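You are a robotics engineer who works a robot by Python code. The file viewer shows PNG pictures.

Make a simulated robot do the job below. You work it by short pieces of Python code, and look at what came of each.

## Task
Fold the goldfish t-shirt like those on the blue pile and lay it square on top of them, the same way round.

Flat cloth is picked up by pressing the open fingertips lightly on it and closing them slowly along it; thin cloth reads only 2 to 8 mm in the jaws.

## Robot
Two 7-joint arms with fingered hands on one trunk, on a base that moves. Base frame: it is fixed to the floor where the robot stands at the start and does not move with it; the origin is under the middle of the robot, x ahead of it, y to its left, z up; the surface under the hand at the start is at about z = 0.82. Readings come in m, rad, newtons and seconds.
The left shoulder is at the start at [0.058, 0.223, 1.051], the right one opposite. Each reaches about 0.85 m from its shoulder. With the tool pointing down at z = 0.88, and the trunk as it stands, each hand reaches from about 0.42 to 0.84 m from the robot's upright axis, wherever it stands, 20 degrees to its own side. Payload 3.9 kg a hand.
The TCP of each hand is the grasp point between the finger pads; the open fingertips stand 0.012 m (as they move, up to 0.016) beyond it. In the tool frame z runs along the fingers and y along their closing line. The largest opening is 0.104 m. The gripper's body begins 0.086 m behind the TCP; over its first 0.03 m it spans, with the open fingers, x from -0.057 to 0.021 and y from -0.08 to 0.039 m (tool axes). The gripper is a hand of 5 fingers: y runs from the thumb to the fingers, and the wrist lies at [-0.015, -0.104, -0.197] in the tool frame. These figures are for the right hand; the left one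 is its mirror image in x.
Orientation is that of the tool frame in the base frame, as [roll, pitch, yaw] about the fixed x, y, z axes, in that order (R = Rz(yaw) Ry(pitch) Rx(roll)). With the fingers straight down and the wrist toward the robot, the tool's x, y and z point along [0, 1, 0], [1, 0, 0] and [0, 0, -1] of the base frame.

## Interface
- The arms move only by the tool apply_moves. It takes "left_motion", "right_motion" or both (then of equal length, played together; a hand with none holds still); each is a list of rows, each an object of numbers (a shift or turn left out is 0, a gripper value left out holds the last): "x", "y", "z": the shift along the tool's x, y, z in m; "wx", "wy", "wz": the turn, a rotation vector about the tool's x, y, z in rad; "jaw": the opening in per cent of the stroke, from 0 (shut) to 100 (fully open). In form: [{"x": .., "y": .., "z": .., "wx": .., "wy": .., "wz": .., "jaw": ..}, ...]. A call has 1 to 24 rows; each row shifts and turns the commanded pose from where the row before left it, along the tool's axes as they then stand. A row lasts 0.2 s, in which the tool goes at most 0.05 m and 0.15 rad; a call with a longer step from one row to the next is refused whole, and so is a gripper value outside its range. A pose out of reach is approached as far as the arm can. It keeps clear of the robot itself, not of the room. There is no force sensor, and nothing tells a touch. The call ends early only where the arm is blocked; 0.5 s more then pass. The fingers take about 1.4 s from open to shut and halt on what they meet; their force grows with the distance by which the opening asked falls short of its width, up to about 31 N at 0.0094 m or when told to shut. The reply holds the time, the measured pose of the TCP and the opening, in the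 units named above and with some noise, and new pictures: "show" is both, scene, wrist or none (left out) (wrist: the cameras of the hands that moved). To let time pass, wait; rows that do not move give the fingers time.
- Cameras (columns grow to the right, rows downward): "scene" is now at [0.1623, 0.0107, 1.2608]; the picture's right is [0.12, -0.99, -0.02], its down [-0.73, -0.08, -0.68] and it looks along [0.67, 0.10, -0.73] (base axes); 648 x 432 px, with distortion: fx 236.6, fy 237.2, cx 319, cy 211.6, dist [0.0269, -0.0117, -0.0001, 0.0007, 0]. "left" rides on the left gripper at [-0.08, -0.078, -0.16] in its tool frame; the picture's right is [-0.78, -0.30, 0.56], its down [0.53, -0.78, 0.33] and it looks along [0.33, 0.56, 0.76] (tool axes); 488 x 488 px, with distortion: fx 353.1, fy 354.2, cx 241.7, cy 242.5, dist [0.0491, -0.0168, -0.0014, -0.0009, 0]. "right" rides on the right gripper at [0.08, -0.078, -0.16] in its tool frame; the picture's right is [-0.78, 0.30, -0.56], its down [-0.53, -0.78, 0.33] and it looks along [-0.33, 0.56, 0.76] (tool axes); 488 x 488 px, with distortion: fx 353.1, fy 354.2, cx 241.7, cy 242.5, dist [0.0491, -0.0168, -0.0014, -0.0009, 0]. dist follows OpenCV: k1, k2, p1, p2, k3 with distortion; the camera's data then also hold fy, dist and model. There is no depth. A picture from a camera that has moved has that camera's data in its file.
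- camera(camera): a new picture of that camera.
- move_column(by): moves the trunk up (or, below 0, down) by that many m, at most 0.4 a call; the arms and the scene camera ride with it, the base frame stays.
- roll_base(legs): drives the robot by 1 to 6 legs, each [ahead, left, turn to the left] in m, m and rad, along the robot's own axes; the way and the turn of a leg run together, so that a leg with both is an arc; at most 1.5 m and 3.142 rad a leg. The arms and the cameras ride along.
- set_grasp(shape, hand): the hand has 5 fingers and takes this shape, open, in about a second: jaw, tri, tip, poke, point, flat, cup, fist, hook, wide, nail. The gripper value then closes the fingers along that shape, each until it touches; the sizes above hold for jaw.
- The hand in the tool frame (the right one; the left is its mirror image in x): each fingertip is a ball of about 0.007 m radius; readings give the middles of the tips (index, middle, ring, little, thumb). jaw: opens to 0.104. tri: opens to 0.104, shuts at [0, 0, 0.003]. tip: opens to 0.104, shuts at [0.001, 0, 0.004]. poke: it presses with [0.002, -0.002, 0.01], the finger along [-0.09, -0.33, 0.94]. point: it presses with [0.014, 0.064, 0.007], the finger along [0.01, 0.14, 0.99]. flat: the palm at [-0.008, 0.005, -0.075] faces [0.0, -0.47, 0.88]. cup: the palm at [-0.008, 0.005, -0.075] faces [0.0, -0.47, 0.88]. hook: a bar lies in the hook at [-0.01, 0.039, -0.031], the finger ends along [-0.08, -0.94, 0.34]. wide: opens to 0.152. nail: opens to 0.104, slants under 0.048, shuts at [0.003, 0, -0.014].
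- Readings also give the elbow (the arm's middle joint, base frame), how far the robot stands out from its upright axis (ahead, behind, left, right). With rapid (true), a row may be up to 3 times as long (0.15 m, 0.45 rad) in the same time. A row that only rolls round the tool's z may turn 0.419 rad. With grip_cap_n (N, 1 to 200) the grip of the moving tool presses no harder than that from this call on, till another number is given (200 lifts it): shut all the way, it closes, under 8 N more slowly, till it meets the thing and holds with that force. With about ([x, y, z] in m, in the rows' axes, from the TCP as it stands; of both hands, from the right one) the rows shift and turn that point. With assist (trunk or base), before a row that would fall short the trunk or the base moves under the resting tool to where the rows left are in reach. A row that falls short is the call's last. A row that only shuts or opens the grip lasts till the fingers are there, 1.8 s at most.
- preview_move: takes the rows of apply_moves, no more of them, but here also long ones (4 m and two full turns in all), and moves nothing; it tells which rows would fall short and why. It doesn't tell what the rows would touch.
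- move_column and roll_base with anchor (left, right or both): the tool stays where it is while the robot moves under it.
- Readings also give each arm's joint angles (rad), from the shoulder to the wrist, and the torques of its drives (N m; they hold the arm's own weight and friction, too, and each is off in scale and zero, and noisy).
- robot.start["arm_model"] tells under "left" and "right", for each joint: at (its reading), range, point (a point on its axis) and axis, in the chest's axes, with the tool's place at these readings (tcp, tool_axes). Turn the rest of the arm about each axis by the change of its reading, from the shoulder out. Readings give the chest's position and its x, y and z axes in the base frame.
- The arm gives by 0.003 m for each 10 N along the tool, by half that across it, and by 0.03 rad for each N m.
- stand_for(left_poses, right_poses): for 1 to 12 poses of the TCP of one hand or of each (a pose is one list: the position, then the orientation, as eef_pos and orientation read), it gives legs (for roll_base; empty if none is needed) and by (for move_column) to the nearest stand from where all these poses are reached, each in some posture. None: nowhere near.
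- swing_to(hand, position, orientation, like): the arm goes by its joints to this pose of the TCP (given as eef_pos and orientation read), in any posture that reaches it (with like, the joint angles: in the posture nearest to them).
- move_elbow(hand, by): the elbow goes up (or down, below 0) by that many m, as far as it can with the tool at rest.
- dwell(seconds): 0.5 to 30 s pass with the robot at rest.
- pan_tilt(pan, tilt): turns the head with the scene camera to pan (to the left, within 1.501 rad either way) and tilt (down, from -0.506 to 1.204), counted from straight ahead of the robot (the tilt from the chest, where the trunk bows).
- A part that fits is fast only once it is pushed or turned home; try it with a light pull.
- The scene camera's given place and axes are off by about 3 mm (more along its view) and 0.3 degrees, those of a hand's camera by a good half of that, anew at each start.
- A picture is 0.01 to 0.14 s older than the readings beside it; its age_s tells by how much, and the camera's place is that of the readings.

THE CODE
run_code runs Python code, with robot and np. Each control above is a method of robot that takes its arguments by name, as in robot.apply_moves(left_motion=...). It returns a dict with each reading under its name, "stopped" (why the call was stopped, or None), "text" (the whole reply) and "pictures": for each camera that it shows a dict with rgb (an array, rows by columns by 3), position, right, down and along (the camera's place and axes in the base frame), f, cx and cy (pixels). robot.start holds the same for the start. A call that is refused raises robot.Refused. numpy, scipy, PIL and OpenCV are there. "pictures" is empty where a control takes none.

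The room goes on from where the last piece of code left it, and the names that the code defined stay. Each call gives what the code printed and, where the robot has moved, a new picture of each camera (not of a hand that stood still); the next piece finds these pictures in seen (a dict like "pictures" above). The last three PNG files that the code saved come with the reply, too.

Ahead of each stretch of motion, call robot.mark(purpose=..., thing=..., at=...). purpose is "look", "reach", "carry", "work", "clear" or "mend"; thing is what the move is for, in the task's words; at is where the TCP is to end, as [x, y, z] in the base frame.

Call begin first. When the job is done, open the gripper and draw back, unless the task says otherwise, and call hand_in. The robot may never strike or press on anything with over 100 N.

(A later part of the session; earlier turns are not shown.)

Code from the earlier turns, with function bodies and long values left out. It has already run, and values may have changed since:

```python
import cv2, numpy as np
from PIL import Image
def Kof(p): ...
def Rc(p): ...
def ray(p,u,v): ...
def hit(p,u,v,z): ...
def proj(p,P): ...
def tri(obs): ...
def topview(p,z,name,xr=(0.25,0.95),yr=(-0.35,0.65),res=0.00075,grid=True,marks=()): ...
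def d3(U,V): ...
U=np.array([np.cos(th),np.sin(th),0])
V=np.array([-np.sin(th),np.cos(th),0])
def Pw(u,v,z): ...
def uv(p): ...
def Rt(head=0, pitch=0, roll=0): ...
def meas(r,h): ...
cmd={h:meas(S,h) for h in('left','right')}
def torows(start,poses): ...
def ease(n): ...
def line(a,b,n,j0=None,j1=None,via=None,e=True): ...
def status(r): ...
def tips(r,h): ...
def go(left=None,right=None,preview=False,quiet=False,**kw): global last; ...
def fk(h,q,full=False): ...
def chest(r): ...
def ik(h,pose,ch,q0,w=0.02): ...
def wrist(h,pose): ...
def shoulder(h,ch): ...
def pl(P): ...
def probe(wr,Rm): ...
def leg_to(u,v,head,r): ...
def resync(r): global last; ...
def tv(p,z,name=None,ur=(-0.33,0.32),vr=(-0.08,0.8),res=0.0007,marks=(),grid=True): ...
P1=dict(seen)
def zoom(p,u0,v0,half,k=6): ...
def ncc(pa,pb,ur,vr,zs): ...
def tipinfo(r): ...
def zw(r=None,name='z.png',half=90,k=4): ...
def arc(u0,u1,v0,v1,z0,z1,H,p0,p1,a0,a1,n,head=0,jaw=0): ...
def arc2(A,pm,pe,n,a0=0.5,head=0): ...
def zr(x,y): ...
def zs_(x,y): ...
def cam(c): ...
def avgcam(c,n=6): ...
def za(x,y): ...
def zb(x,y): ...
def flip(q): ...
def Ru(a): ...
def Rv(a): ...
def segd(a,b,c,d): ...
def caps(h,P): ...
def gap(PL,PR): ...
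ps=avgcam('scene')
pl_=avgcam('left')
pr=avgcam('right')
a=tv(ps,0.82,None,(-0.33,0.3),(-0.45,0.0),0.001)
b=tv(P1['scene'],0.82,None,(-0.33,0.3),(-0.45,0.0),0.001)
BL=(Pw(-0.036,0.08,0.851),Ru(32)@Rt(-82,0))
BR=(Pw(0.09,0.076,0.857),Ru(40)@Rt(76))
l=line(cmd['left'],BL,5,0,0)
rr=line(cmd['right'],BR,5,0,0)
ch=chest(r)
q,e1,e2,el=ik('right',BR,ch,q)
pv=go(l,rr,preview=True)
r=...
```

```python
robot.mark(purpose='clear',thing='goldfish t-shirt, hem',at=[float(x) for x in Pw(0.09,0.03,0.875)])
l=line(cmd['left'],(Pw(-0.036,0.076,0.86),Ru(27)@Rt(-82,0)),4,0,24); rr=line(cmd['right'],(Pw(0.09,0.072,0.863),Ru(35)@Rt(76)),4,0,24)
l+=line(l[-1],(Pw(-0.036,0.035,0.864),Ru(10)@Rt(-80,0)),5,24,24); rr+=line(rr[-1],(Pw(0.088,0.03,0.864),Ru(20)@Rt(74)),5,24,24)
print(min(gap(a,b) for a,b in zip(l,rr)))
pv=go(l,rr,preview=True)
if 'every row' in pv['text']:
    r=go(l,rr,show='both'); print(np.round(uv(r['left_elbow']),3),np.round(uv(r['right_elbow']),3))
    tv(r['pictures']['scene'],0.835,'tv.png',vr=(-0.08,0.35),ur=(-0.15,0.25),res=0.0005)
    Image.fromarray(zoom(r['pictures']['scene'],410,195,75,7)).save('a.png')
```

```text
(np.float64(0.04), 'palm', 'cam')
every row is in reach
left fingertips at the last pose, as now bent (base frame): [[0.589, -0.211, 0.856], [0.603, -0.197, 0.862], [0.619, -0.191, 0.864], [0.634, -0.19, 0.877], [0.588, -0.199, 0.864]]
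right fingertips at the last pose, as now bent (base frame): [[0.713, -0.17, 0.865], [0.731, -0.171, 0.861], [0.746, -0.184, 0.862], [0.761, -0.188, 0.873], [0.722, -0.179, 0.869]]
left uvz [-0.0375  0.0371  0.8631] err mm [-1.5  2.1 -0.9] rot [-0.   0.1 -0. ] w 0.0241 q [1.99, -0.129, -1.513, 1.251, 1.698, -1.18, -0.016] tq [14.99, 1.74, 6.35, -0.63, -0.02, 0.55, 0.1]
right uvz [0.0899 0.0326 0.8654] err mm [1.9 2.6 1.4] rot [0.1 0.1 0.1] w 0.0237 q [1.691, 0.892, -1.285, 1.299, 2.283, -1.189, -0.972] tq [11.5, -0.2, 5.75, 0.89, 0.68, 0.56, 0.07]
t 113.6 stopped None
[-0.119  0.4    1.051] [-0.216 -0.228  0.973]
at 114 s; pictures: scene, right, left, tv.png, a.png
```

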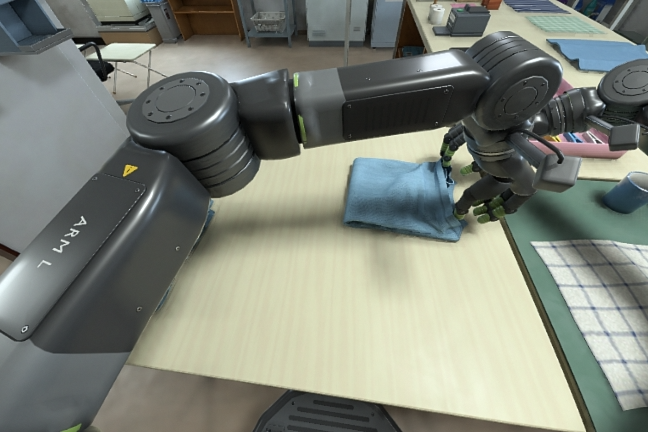

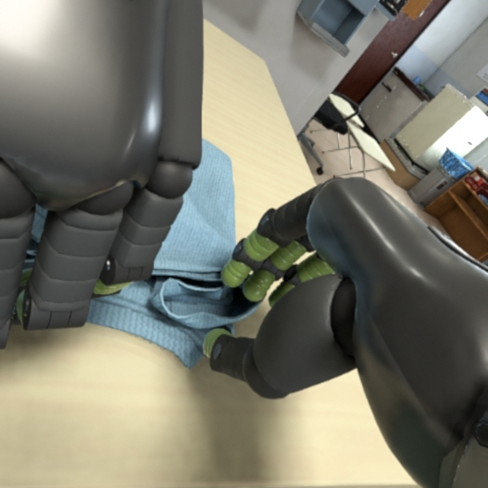

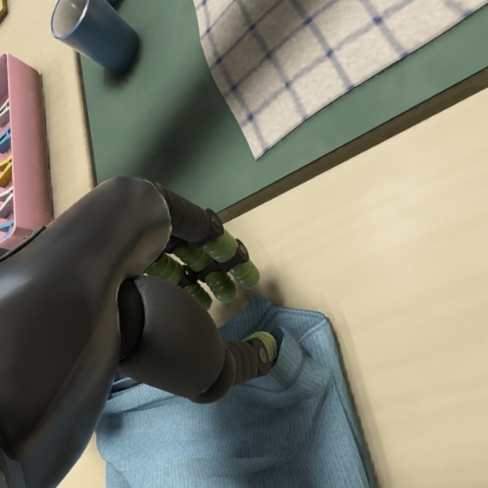

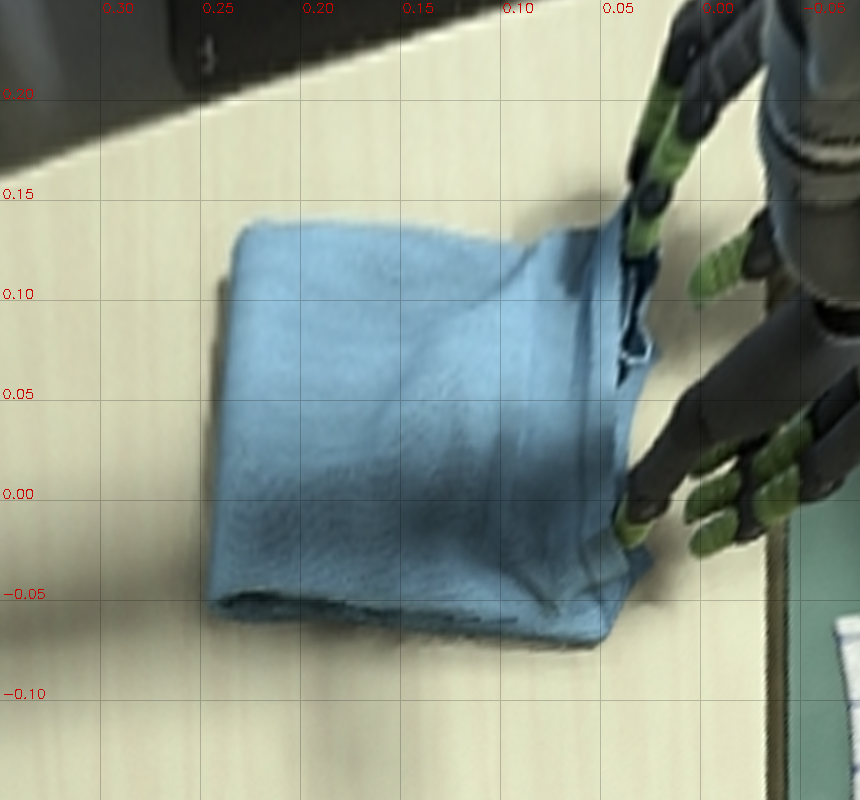

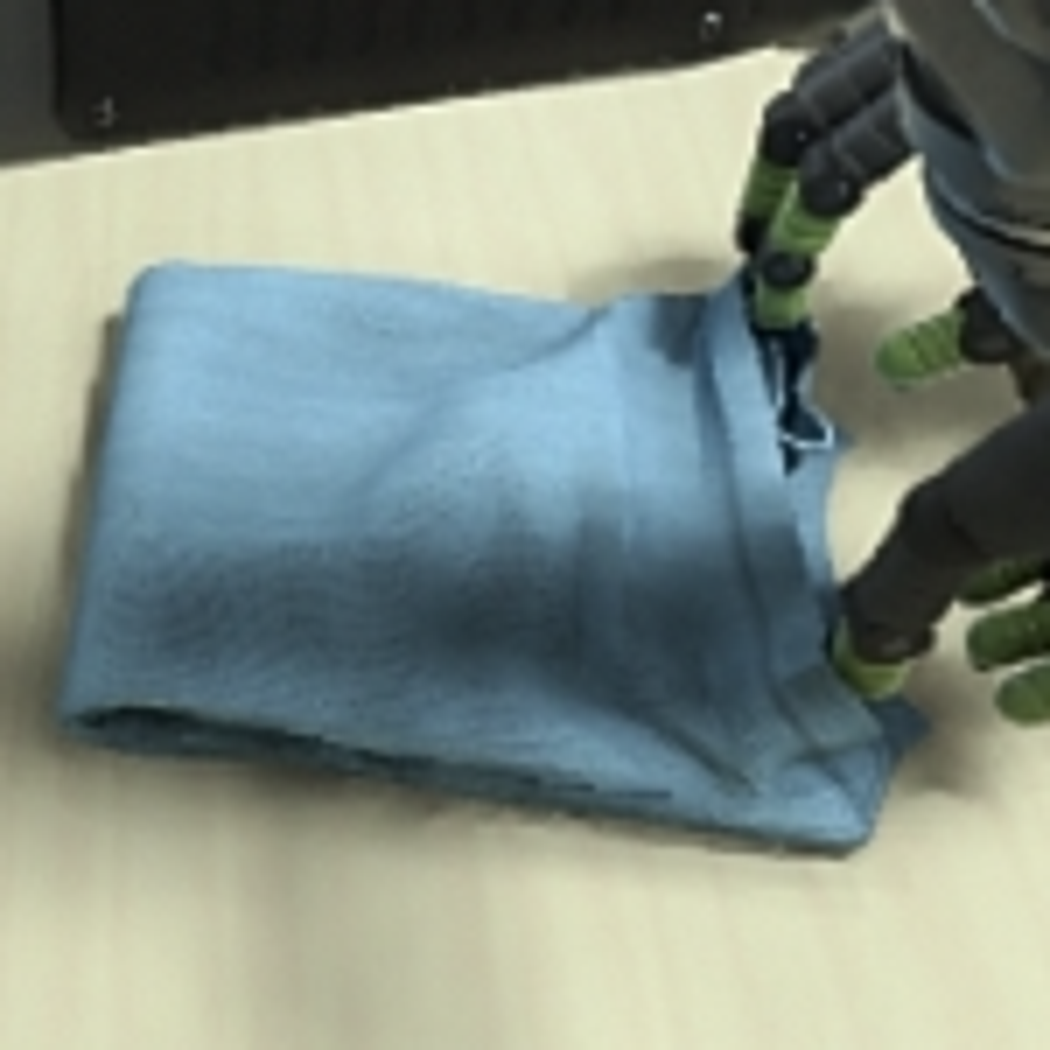

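```python
robot.mark(purpose='reach',thing='goldfish t-shirt, folded edge',at=[float(x) for x in Pw(0.088,0.228,0.838)])
A_L=(Pw(-0.036,0.018,0.895),Ru(2)@Rt(-80,0)); A_R=(Pw(0.088,0.012,0.895),Ru(12)@Rt(74))
HL=(Pw(-0.03,0.238,0.895),Rt(-92,12)); HR=(Pw(0.088,0.228,0.895),Rt(84,-10))
l=line(cmd['left'],A_L,4,24,26,via=Pw(-0.036,0.016,0.87)); rr=line(cmd['right'],A_R,4,24,26,via=Pw(0.088,0.01,0.87))
l+=line(A_L,HL,10,26,32,via=Pw(-0.034,0.08,0.945)); rr+=line(A_R,HR,10,26,32,via=Pw(0.088,0.075,0.945))
print(min(gap(a,b) for a,b in zip(l,rr)))
chH=(np.array([0.060,-0.072,1.26]),np.array([[0.9887,0.15,0.0],[-0.15,0.9887,0],[0,0,1.0]]).T)
def pair(c,yaw,pL,pR,half=0.06):
    # yaw: heading of the right hand; the left hand stands to its left and faces the other way
    n=np.cos(np.radians(yaw+90))*U+np.sin(np.radians(yaw+90))*V
    return (c+half*n,Rt(yaw-176,pL)),(c-half*n,Rt(yaw,pR))
qL=np.array([1.4,0.5,-1.3,1.5,1.9,-1.3,-0.5]); qR=np.array([1.5,0.3,-1.1,0.9,1.8,-1.2,-0.6])
seq=[(0.0,0.235,1.13,84,12,-10),(-0.01,0.235,1.13,63,-5,2),(-0.02,0.235,1.13,42,-20,14),(0.02,0.235,1.13,21,-35,26),(0.08,0.24,1.12,0,-45,35),(0.11,0.24,1.09,0,-45,35),(0.0,0.24,0.99,0,-45,40),(-0.08,0.24,0.895,0,-45,45)]
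for u,v,z,y,pL,pR in seq:
    PL,PR=pair(Pw(u,v,z),y,pL,pR)
    qL,e1,_,eL=ik('left',PL,chH,qL); qR,e2,_,eR=ik('right',PR,chH,qR)
    print(y,np.round(qL,1),round(e1,3),round(np.linalg.norm(wrist('left',PL)-shoulder('left',chH)),3),'|',np.round(qR,1),round(e2,3),round(np.linalg.norm(wrist('right',PR)-shoulder('right',chH)),3),gap(PL,PR),np.round(uv(eL)[2],2),np.round(uv(eR)[2],2))
pv=go(l,rr,preview=True)
```

```text
(np.float64(0.036), 'palm', 'palm')
84 [ 1.4  0.5 -1.2  1.6  1.9 -1.2 -0.7] 0.0 0.476 | [ 1.6  0.1 -1.3  0.8  1.7 -1.5 -0.8] 0.0 0.597 (np.float64(0.038), 'palm', 'palm') 1.22 1.28
63 [ 1.5  0.4 -1.3  1.4  1.9 -1.5 -0.9] 0.0 0.513 | [ 1.5  0.4 -1.2  1.3  1.6 -1.2 -0.3] 0.0 0.523 (np.float64(0.035), 'palm', 'palm') 1.25 1.24
42 [ 1.6  0.3 -1.3  1.4  1.8 -1.7 -1.2] 0.0 0.516 | [ 1.3  0.6 -1.1  1.8  1.1 -1.1  0.4] 0.0 0.432 (np.float64(0.034), 'palm', 'palm') 1.28 1.2
21 [ 1.7  0.2 -1.4  1.3  1.7 -1.7 -1.6] 0.0 0.533 | [ 1.2  0.6 -1.1  1.9  0.5 -1.2  0.8] 0.0 0.394 (np.float64(0.031), 'palm', 'cam') 1.3 1.16
0 [ 1.7  0.2 -1.5  1.1  1.5 -1.6 -2.2] 0.0 0.558 | [ 1.1  0.4 -1.1  1.8  0.  -1.4  1.2] 0.0 0.417 (np.float64(0.03), 'palm', 'cam') 1.3 1.13
0 [ 1.6  0.1 -1.5  0.9  1.5 -1.5 -2.3] 0.0 0.583 | [ 1.1  0.4 -1.1  1.7  0.  -1.3  1.2] 0.0 0.449 (np.float64(0.03), 'palm', 'cam') 1.28 1.12
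0 [ 1.5  0.3 -1.6  1.5  1.4 -1.4 -1.9] 0.0 0.482 | [ 0.8  0.5 -1.3  2.  -0.4 -1.4  1.4] 0.0 0.383 (np.float64(0.031), 'palm', 'palm') 1.23 1.05
0 [ 1.3  0.4 -1.7  1.8  1.1 -1.4 -1.6] 0.0 0.433 | [ 0.6  0.5 -1.5  1.9 -0.9 -1.4  1.7] 0.0 0.396 (np.float64(0.031), 'palm', 'palm') 1.18 1.01
every row is in reach
left fingertips at the last pose, as now bent (base frame): [[0.564, -0.015, 0.896], [0.581, -0.014, 0.896], [0.598, -0.012, 0.9], [0.612, -0.01, 0.913], [0.566, 0.024, 0.889]]
right fingertips at the last pose, as now bent (base frame): [[0.681, 0.03, 0.887], [0.698, 0.031, 0.887], [0.715, 0.033, 0.891], [0.73, 0.038, 0.903], [0.689, -0.009, 0.895]]
at 114 s; pictures: scene
```

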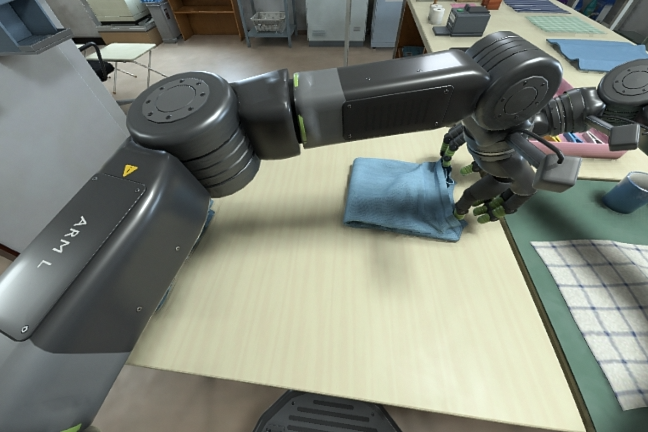

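```python
robot.mark(purpose='clear',thing='goldfish t-shirt, hem',at=[float(x) for x in A_R[0]])
r=go(l[:4],rr[:4],show='both'); print(np.round(uv(r['left_elbow']),3),np.round(uv(r['right_elbow']),3))
Image.fromarray(zoom(r['pictures']['scene'],410,195,75,7)).save('a.png')
```

```text
left uvz [-0.0377  0.0193  0.8958] err mm [-1.7  1.3  0.8] rot [ 0.2 -0.1 -0.2] w 0.0256 q [2.046, -0.098, -1.51, 1.276, 1.768, -1.061, -0.014] tq [14.95, 1.72, 6.33, -0.98, 0.09, 0.61, 0.11]
right uvz [0.0889 0.0128 0.8951] err mm [0.9 0.8 0.1] rot [-0.2  0.2 -0. ] w 0.0255 q [1.847, 0.88, -1.351, 1.279, 2.199, -1.297, -0.888] tq [11.01, -1.34, 5.85, 0.2, 0.72, 0.54, 0.08]
t 114.9 stopped None
[-0.121  0.41   1.063] [-0.21  -0.225  1.   ]
at 115 s; pictures: scene, right, left, a.png
```

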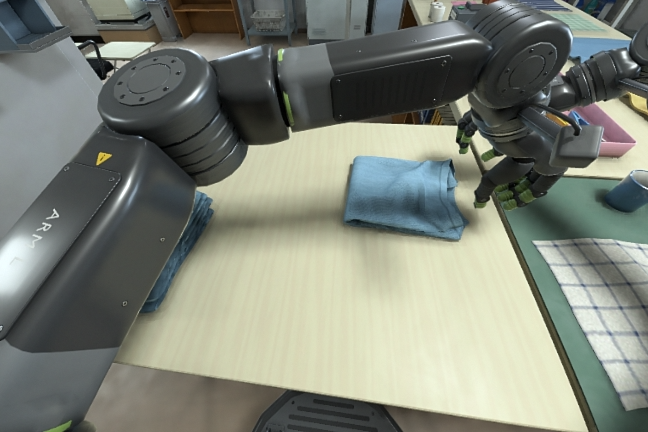

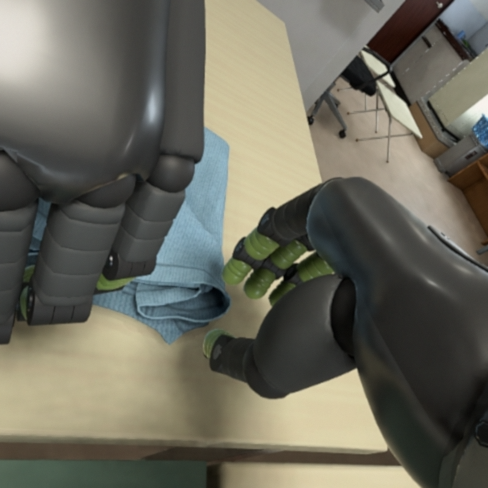

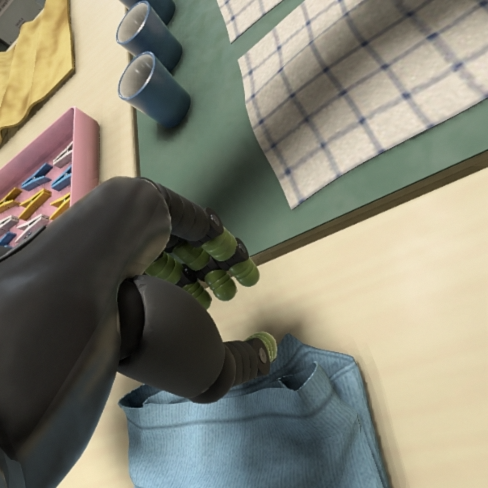

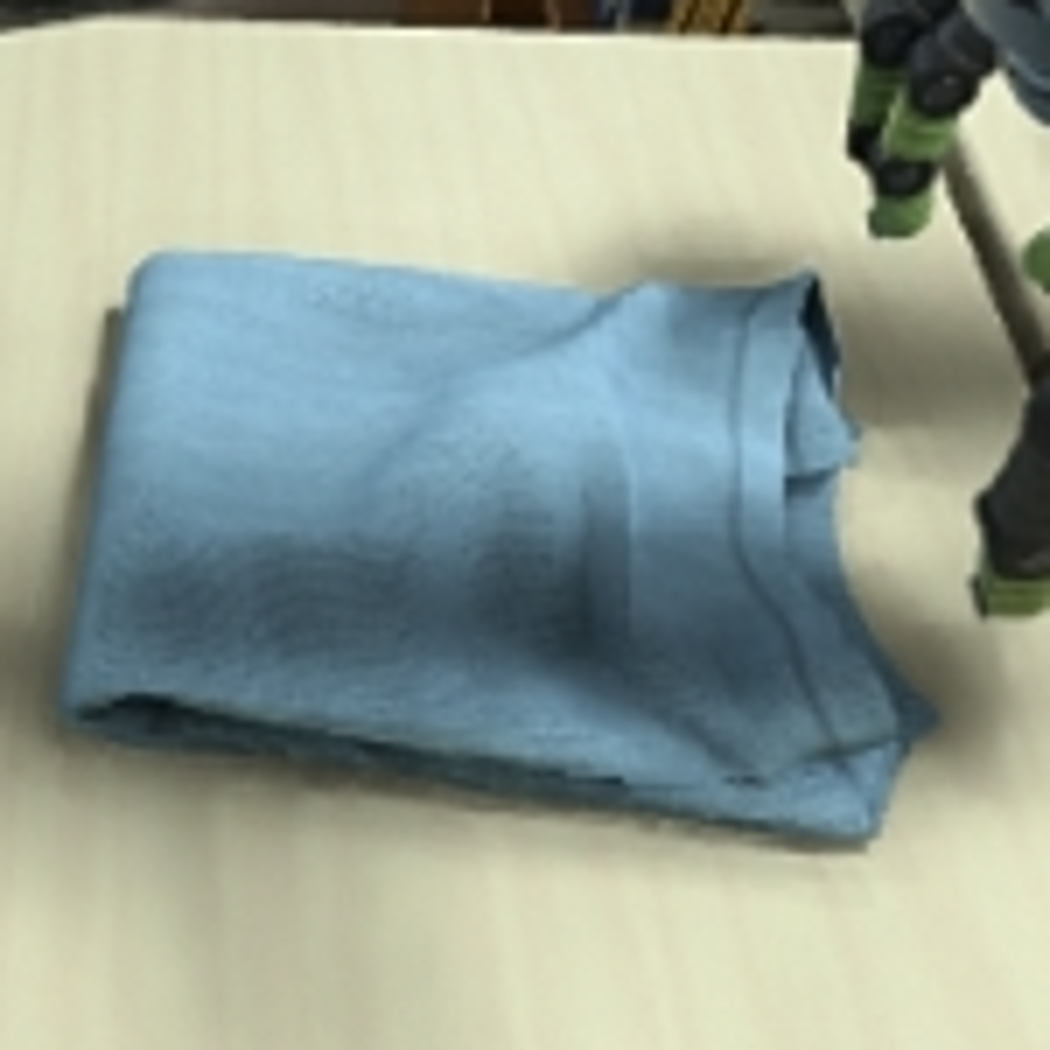

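```python
P10=dict(seen)
robot.mark(purpose='reach',thing='goldfish t-shirt, folded edge',at=[float(x) for x in Pw(0.088,0.228,0.838)])
r=go(l[4:],rr[4:],show='both'); print(np.round(uv(r['left_elbow']),3),np.round(uv(r['right_elbow']),3))
P11=r['pictures']
ims=[tv(P11[c],0.84,None,(-0.1,0.16),(0.12,0.32),0.0004,marks=list(tips(r,'left'))+list(tips(r,'right'))) for c in('left','right')]+[tv(P10['scene'],0.84,None,(-0.1,0.16),(0.12,0.32),0.0004)]
Image.fromarray(np.hstack(ims)).save('a.png')
```

```text
left uvz [-0.0317  0.238   0.8972] err mm [-1.7 -0.   2.2] rot [0.2 0.  0.1] w 0.031 q [1.792, 0.614, -1.286, 1.752, 1.99, -1.079, -0.518] tq [14.55, 0.42, 6.69, -0.15, 0.52, 0.72, 0.1]
right uvz [0.0884 0.2287 0.8938] err mm [ 0.4  0.7 -1.2] rot [-0.1 -0.1 -0. ] w 0.0315 q [2.012, 0.272, -1.524, 1.11, 1.96, -1.351, -0.618] tq [13.06, -0.36, 5.47, -0.87, 0.3, 0.43, 0.02]
t 118.3 stopped None
[-0.156  0.634  0.99 ] [-0.118 -0.051  1.056]
at 118 s; pictures: scene, right, left, a.png
```

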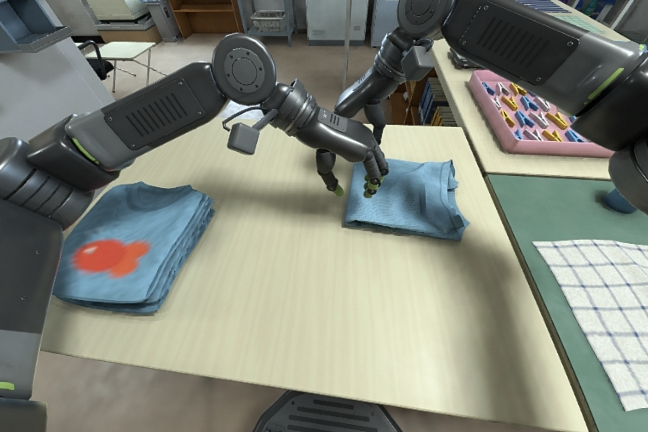

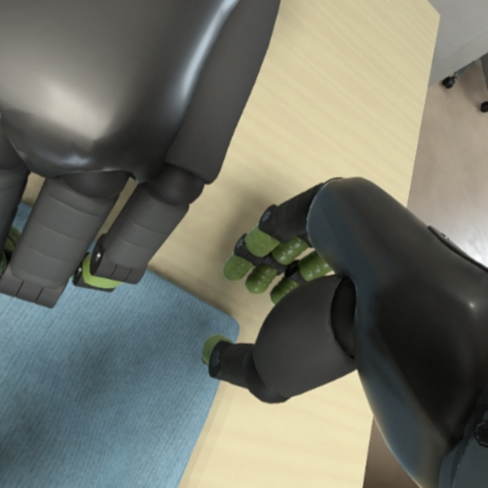

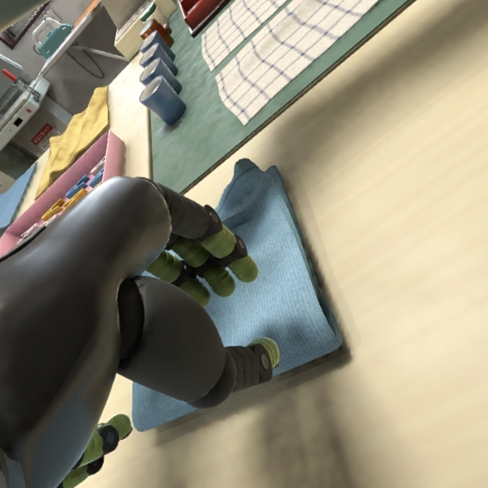

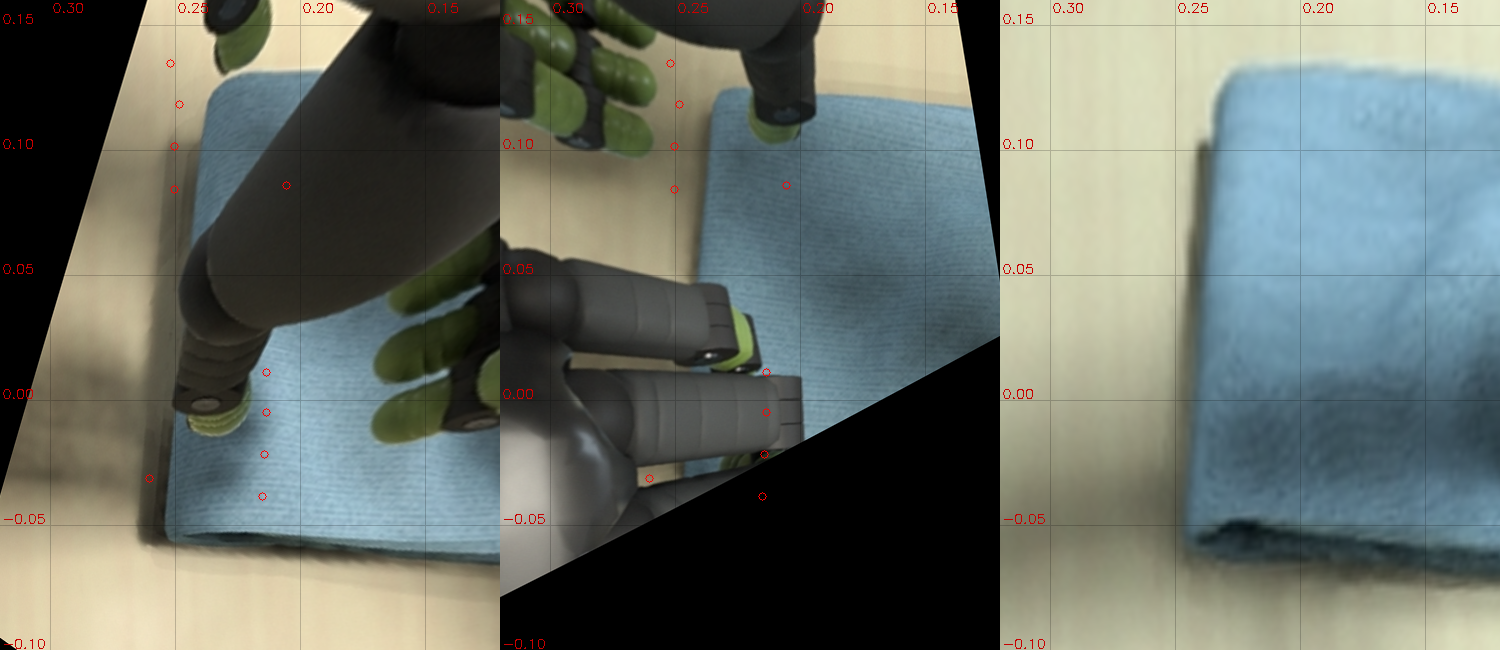

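```python
r=robot.move_elbow(hand='left',by=0.07); last=r; print(np.round(uv(r['left_elbow']),3),r['left_joint angles'])
GL=(Pw(-0.028,0.242,0.8335),Rt(-94,12)); GR=(Pw(0.086,0.232,0.835),Rt(86,-10))
l=line(cmd['left'],GL,6,32,34); rr=line(cmd['right'],GR,6,32,34)
print(gap(GL,GR))
pv=go(l,rr,preview=True)
if 'every row' in pv['text']:
    r=go(l,rr,show='both'); tipinfo(r); print(np.round(uv(r['left_elbow']),3),np.round(uv(r['right_elbow']),3)); zw()
```

```text
[-0.169  0.644  1.062] [2.082, 0.637, -1.669, 1.751, 2.278, -0.866, -0.681]
(np.float64(0.031), 'palm', 'palm')
every row is in reach
left fingertips at the last pose, as now bent (base frame): [[0.565, -0.015, 0.836], [0.582, -0.013, 0.836], [0.599, -0.012, 0.84], [0.614, -0.011, 0.852], [0.567, 0.032, 0.827]]
right fingertips at the last pose, as now bent (base frame): [[0.678, 0.037, 0.827], [0.694, 0.04, 0.826], [0.711, 0.042, 0.83], [0.726, 0.047, 0.842], [0.687, -0.008, 0.836]]
left uvz [-0.0301  0.2458  0.8374] err mm [-2.1  3.8  3.9] rot [-0.1  0.1  0.5] w 0.0344 q [1.958, 0.649, -1.702, 1.758, 2.234, -0.812, -0.787] tq [12.23, -0.77, 5.25, -0.27, 0.21, -0.03, 0.01]
right uvz [0.0864 0.2339 0.835 ] err mm [0.4 1.9 0. ] rot [0.  0.1 0.2] w 0.0348 q [1.909, 0.279, -1.536, 1.148, 1.906, -1.278, -0.656] tq [11.55, -0.97, 4.52, -0.25, 0.09, 0.1, -0.02]
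t 121.1 stopped None
left [[-0.0378, 0.221, 0.8386], [-0.0202, 0.2207, 0.8384], [-0.0037, 0.2185, 0.843], [-0.0288, 0.2682, 0.8297]] tool z [0.0041, 0.0041, -0.0001, -0.0121, 0.0028]
right [[0.082, 0.2576, 0.8259], [0.098, 0.2577, 0.8267], [0.1155, 0.2565, 0.8293], [0.0848, 0.2077, 0.8359]] tool z [0.0049, 0.0039, 0.0013, -0.0123, 0.0036]
[-0.165  0.644  1.03 ] [-0.116 -0.057  1.024]
at 121 s; pictures: scene, right, left, z.png
```

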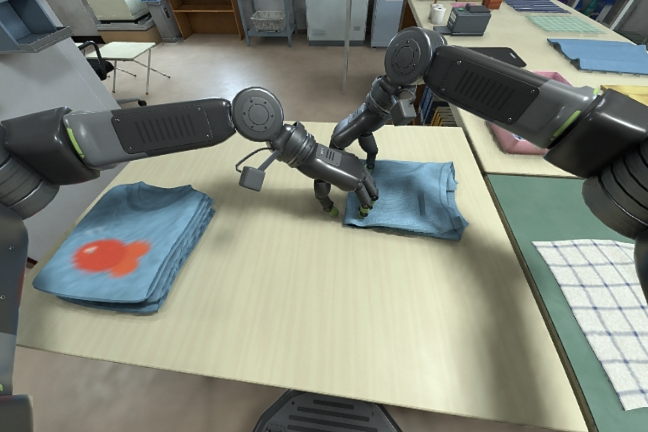

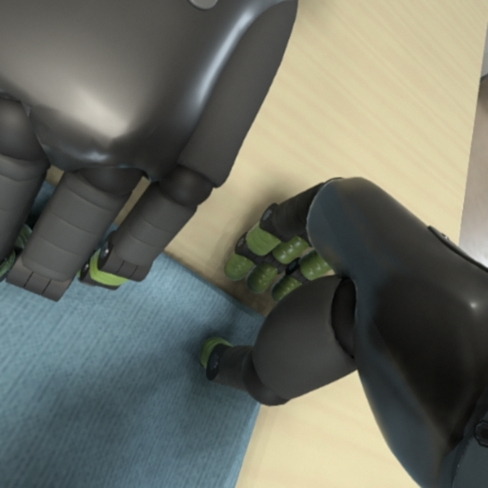

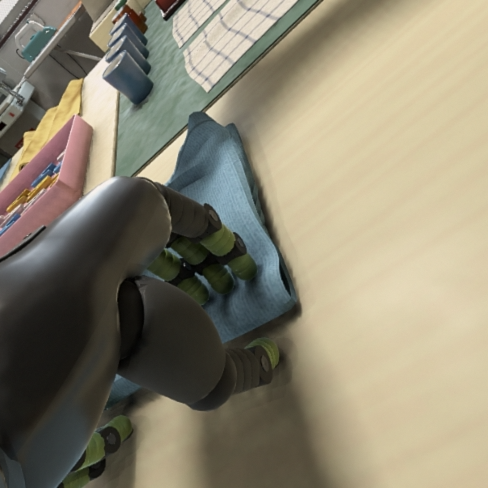

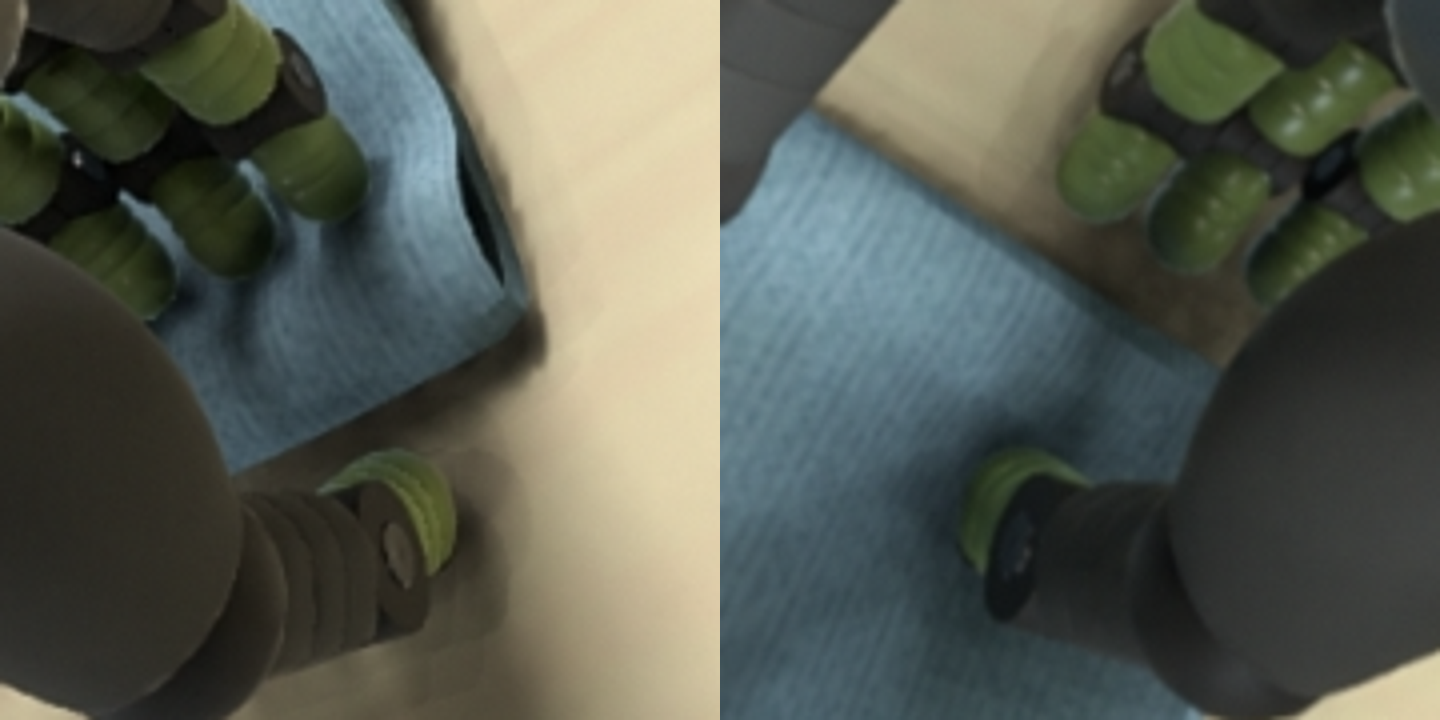

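```python
l=line(cmd['left'],(Pw(-0.029,0.229,0.8325),Rt(-94,12)),8,34,0,e=False); rr=line(cmd['right'],(Pw(0.085,0.218,0.8335),Rt(86,-10)),8,34,0,e=False)
l.append(l[-1]); rr.append(rr[-1])
r=go(l,rr,show='both'); tipinfo(r); zw()
Image.fromarray(zoom(r['pictures']['scene'],400,195,75,7)).save('a.png')
```

```text
left uvz [-0.0309  0.2314  0.8363] err mm [-1.9  2.4  3.8] rot [-0.1 -0.1  0.5] w 0.0079 q [1.953, 0.614, -1.698, 1.744, 2.222, -0.796, -0.766] tq [11.83, -1.02, 4.41, 0.24, 0.07, 0.03, 0.15]
right uvz [0.0857 0.2227 0.8352] err mm [0.7 4.7 1.7] rot [-0.   0.1  0.2] w 0.0062 q [1.92, 0.312, -1.56, 1.168, 1.93, -1.271, -0.675] tq [11.28, -0.7, 4.43, -0.6, -0.03, 0.07, -0.04]
t 123.7 stopped None
left [[-0.0398, 0.2184, 0.835], [-0.021, 0.2193, 0.8354], [-0.0038, 0.2215, 0.8378], [-0.0335, 0.2336, 0.8368]] tool z [0.0041, 0.0033, 0.0003, -0.0122, -0.0009]
right [[0.0801, 0.2342, 0.8295], [0.0982, 0.232, 0.83], [0.1138, 0.2259, 0.8332], [0.0861, 0.2243, 0.8369]] tool z [0.0037, 0.0033, 0.001, -0.0125, -0.002]
at 124 s; pictures: scene, right, left, z.png, a.png
```

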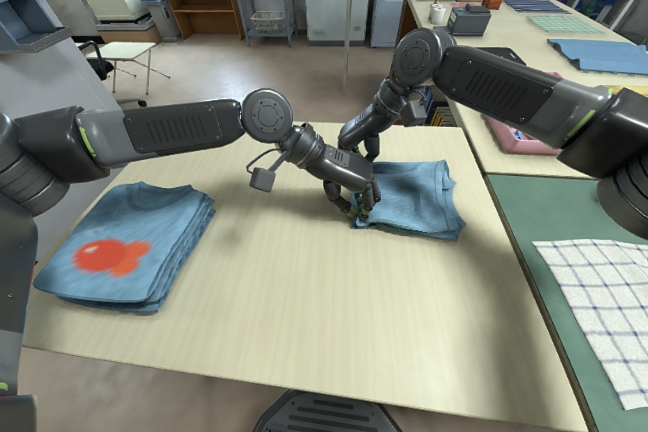

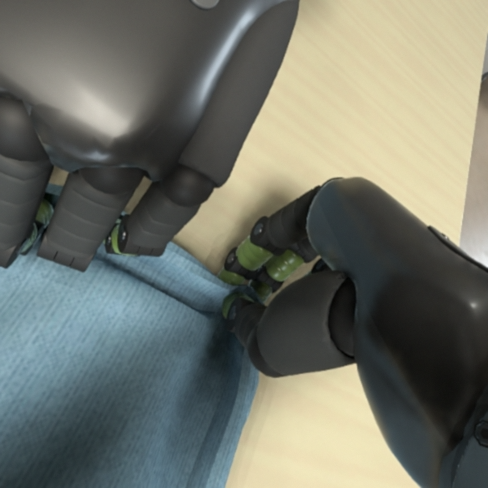

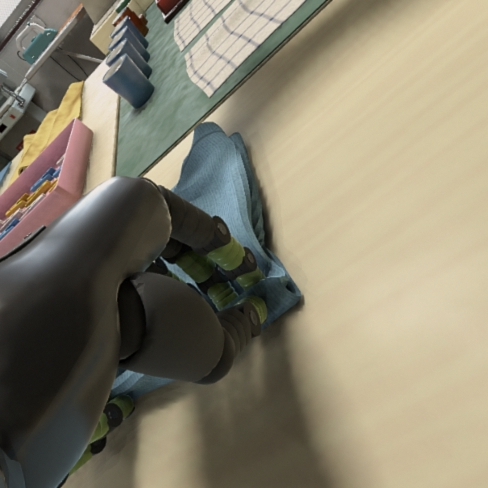

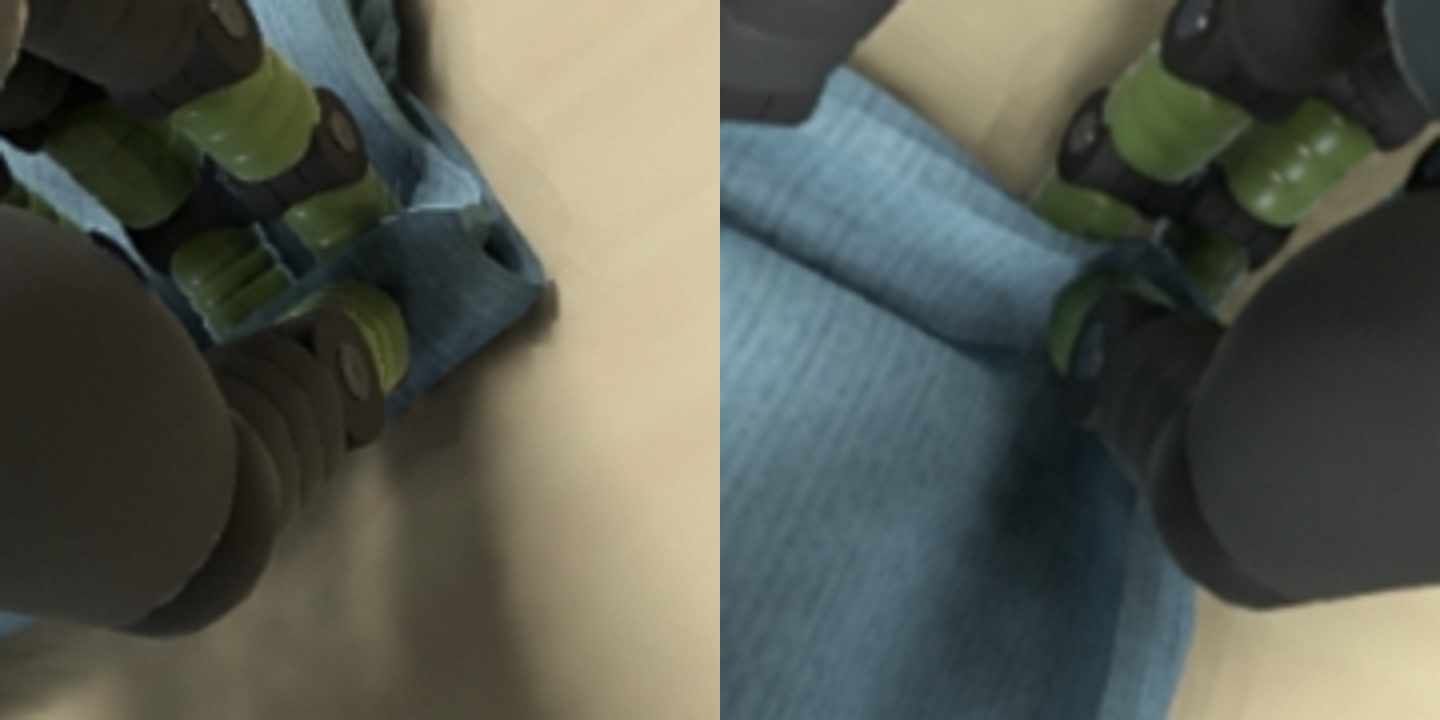

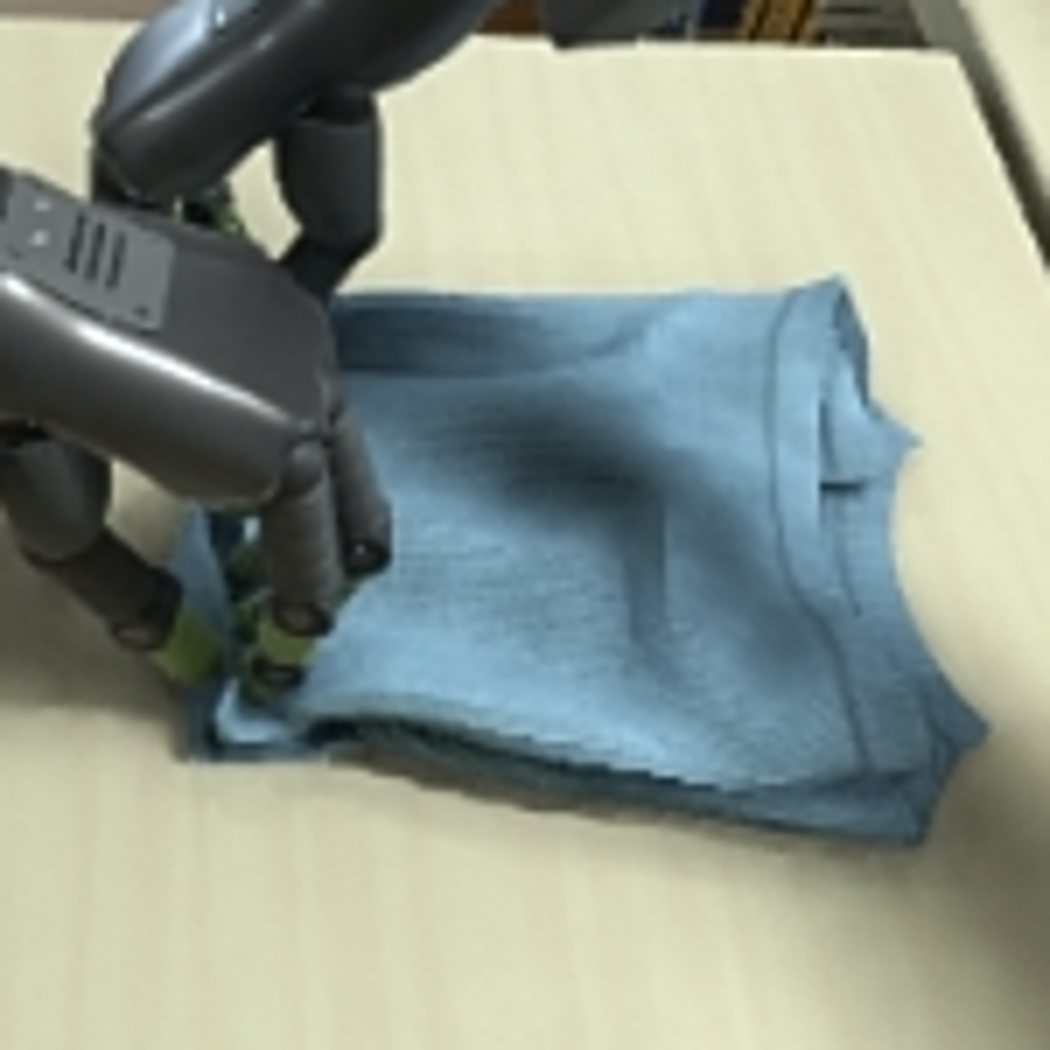

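```python
robot.mark(purpose='carry',thing='goldfish t-shirt to the blue pile',at=[float(x) for x in Pw(-0.225,0.54,0.895)])
l=line(cmd['left'],(Pw(-0.052,0.225,0.905),Rt(-94,6)),6,0,0,via=Pw(-0.032,0.228,0.875)); rr=line(cmd['right'],(Pw(0.064,0.216,0.905),Rt(86,-4)),6,0,0,via=Pw(0.083,0.218,0.875))
r=go(l,rr,show='both'); tipinfo(r); zw()
Image.fromarray(zoom(r['pictures']['scene'],400,195,75,7)).save('a.png')
```

```text
left uvz [-0.0527  0.2261  0.9062] err mm [-0.7  1.1  1.2] rot [ 0.1  0.1 -0.1] w 0.0024 q [2.166, 0.565, -1.703, 1.772, 2.257, -0.913, -0.597] tq [13.31, 0.09, 6.89, -0.38, 0.78, 0.52, 0.2]
right uvz [0.0632 0.2166 0.9042] err mm [-0.8  0.6 -0.8] rot [-0.1  0.1  0.4] w 0.005 q [1.983, 0.401, -1.454, 1.283, 1.988, -1.307, -0.611] tq [13.18, -0.06, 5.68, -0.83, 0.06, 0.74, 0.06]
t 125.6 stopped None
left [[-0.0596, 0.2132, 0.9037], [-0.0438, 0.2148, 0.9029], [-0.0257, 0.2187, 0.906], [-0.0563, 0.2284, 0.9065]] tool z [0.0039, 0.0043, 0.0007, -0.0123, -0.0005]
right [[0.0576, 0.2286, 0.8997], [0.0748, 0.2279, 0.8993], [0.0914, 0.2201, 0.9027], [0.0636, 0.2181, 0.9061]] tool z [0.0037, 0.004, 0.0011, -0.0113, -0.002]
at 126 s; pictures: scene, right, left, z.png, a.png
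```

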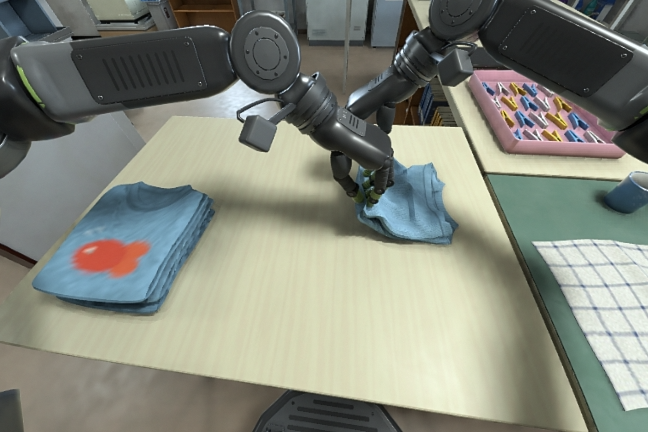

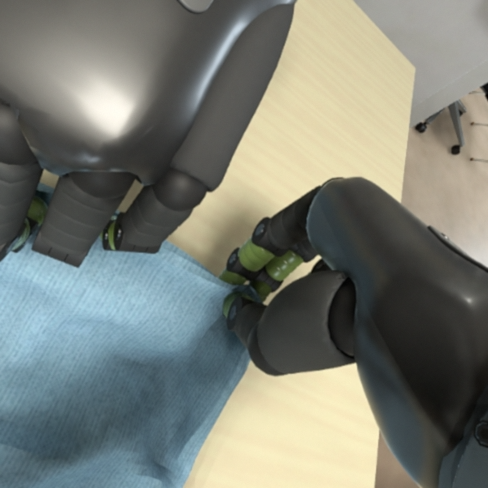

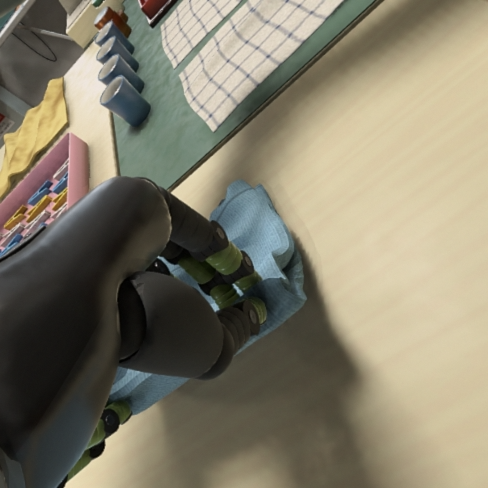

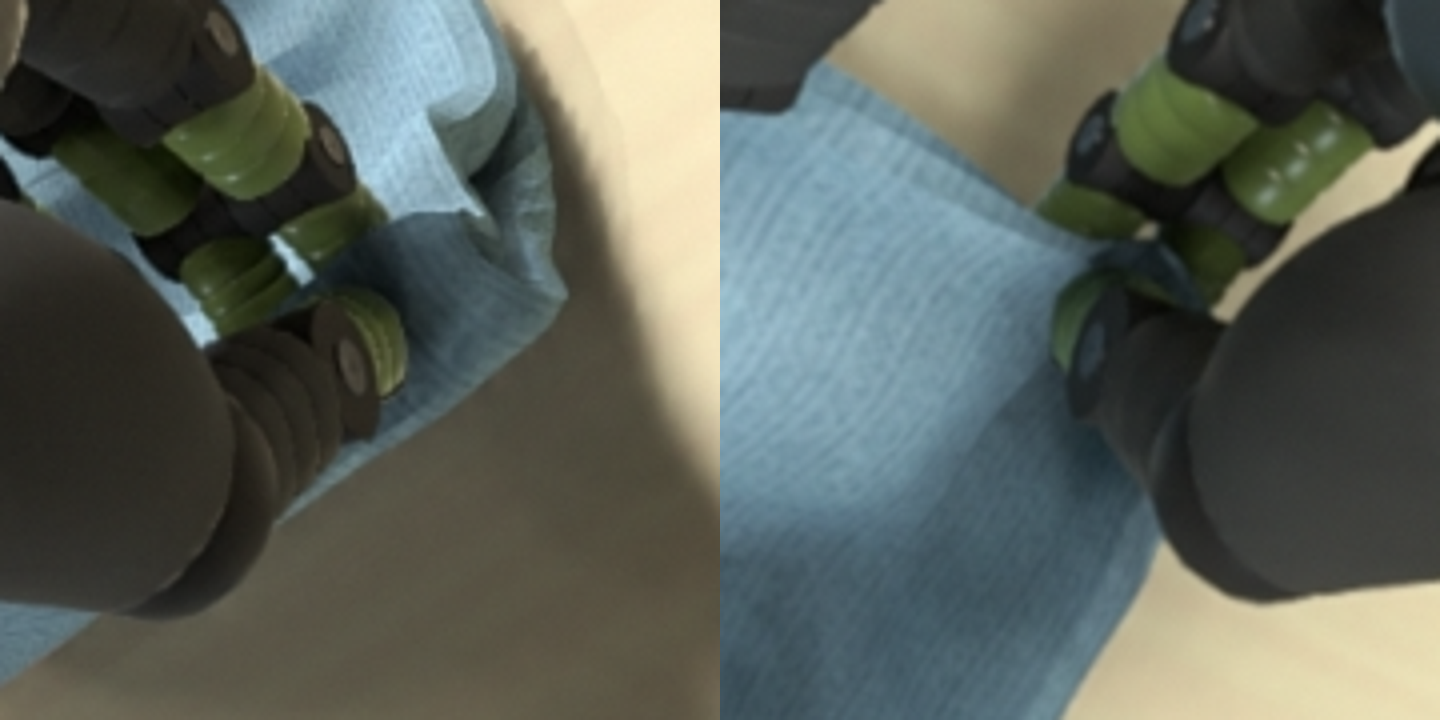

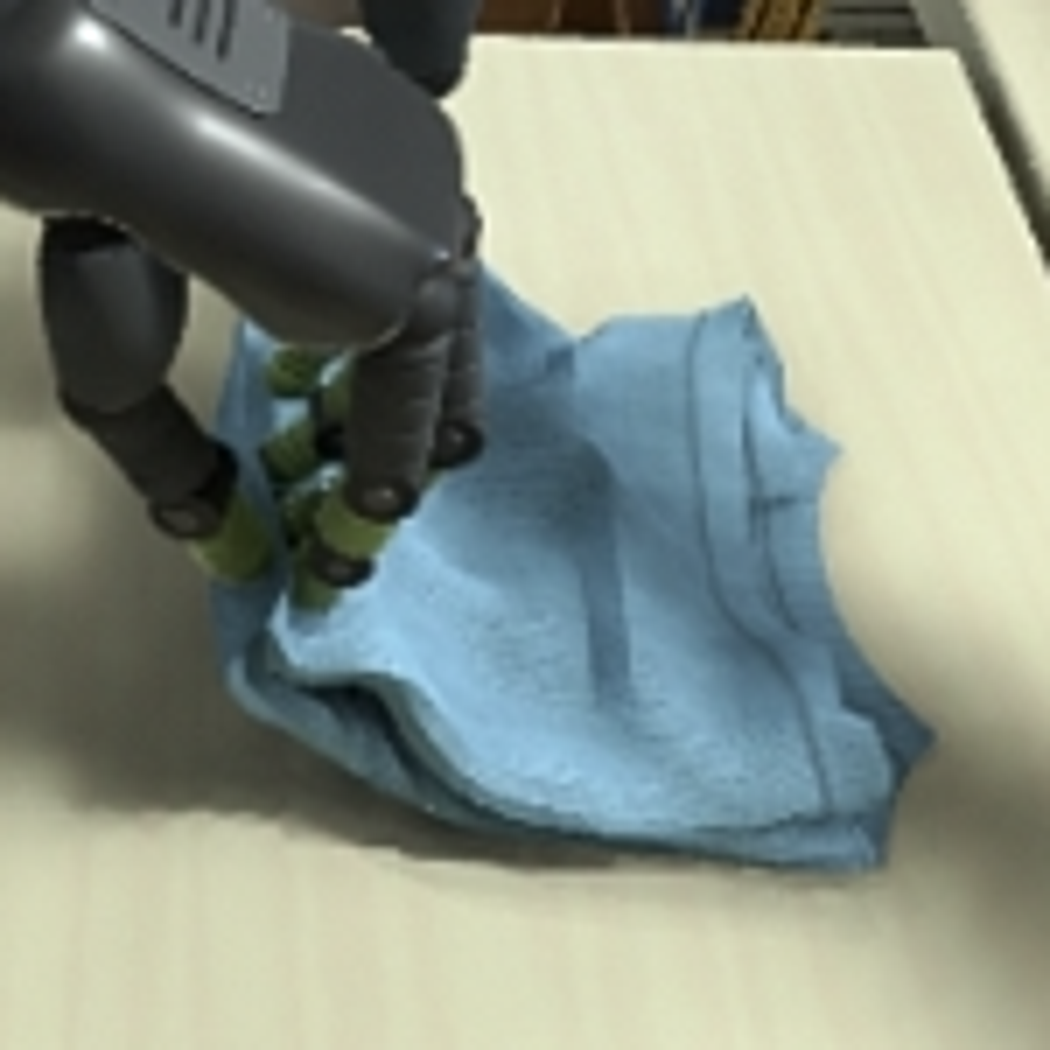

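```python
r=robot.move_column(by=0.245); print(r['text']); resync(r); status(r); ch=chest(r)
ps=cam('scene'); Image.fromarray(zoom(ps,370,250,110,4)).save('a.png')
```

```text
time_s: 129.2
left_eef_pos: [0.5483, -0.0123, 1.1499]
left_orientation: [3.037, 0.005, 0.077]
left_grip_width: 0.0024
left_shape: jaw
left_fingertips: [[-0.006, 0.013, 0.0039], [0.0097, 0.0102, 0.0043], [0.028, 0.0049, 0.0016], [0.042, 0.0045, -0.0123], [-0.0038, -0.002, -0.0005]]
left_joint angles: [1.377, 0.374, -1.005, 1.477, 1.754, -1.415, -0.585]
left_joint torques: [16.1, -0.09, 5.57, 2.34, 1.01, 0.45, 0.18]
left_elbow: [0.3524, 0.3027, 1.2081]
right_eef_pos: [0.6651, -0.0017, 1.149]
right_orientation: [-3.072, 0.001, -3.06]
right_grip_width: 0.0028
right_shape: jaw
right_fingertips: [[0.0072, 0.0123, 0.0043], [-0.0107, 0.012, 0.0056], [-0.0278, 0.0039, 0.0013], [-0.0432, 0.0068, -0.0123], [-0.0002, 0.0019, -0.0006]]
right_joint angles: [1.471, 0.106, -0.822, 0.833, 1.414, -1.642, -0.836]
right_joint torques: [14.75, -0.03, 3.76, 3.43, 0.25, 0.76, 0.05]
right_elbow: [0.4604, -0.2579, 1.238]
trunk travel left (down, up): [-0.371, 0.021]
robot x, y, heading: [0.0916, -0.0706, 0.154]
stands out: [0.644, 0.317, 0.406, 0.323]
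chest position: [0.0648, -0.0726, 1.2564]
chest axes: [[0.9883, 0.1524, -0.0051], [-0.1524, 0.9883, -0.0003], [0.005, 0.0011, 1.0]]
head pan, tilt: [0.124, 0.654]
left uvz [-0.0529  0.226   1.1499] err mm [0. 0. 0.] rot [0. 0. 0.] w 0.0024 q [1.377, 0.374, -1.005, 1.477, 1.754, -1.415, -0.585] tq [16.1, -0.09, 5.57, 2.34, 1.01, 0.45, 0.18]
right uvz [0.0642 0.2192 1.149 ] err mm [0. 0. 0.] rot [0. 0. 0.] w 0.0028 q [1.471, 0.106, -0.822, 0.833, 1.414, -1.642, -0.836] tq [14.75, -0.03, 3.76, 3.43, 0.25, 0.76, 0.05]
t 129.2 stopped None
at 129 s; pictures: scene, right, left, a.png
```

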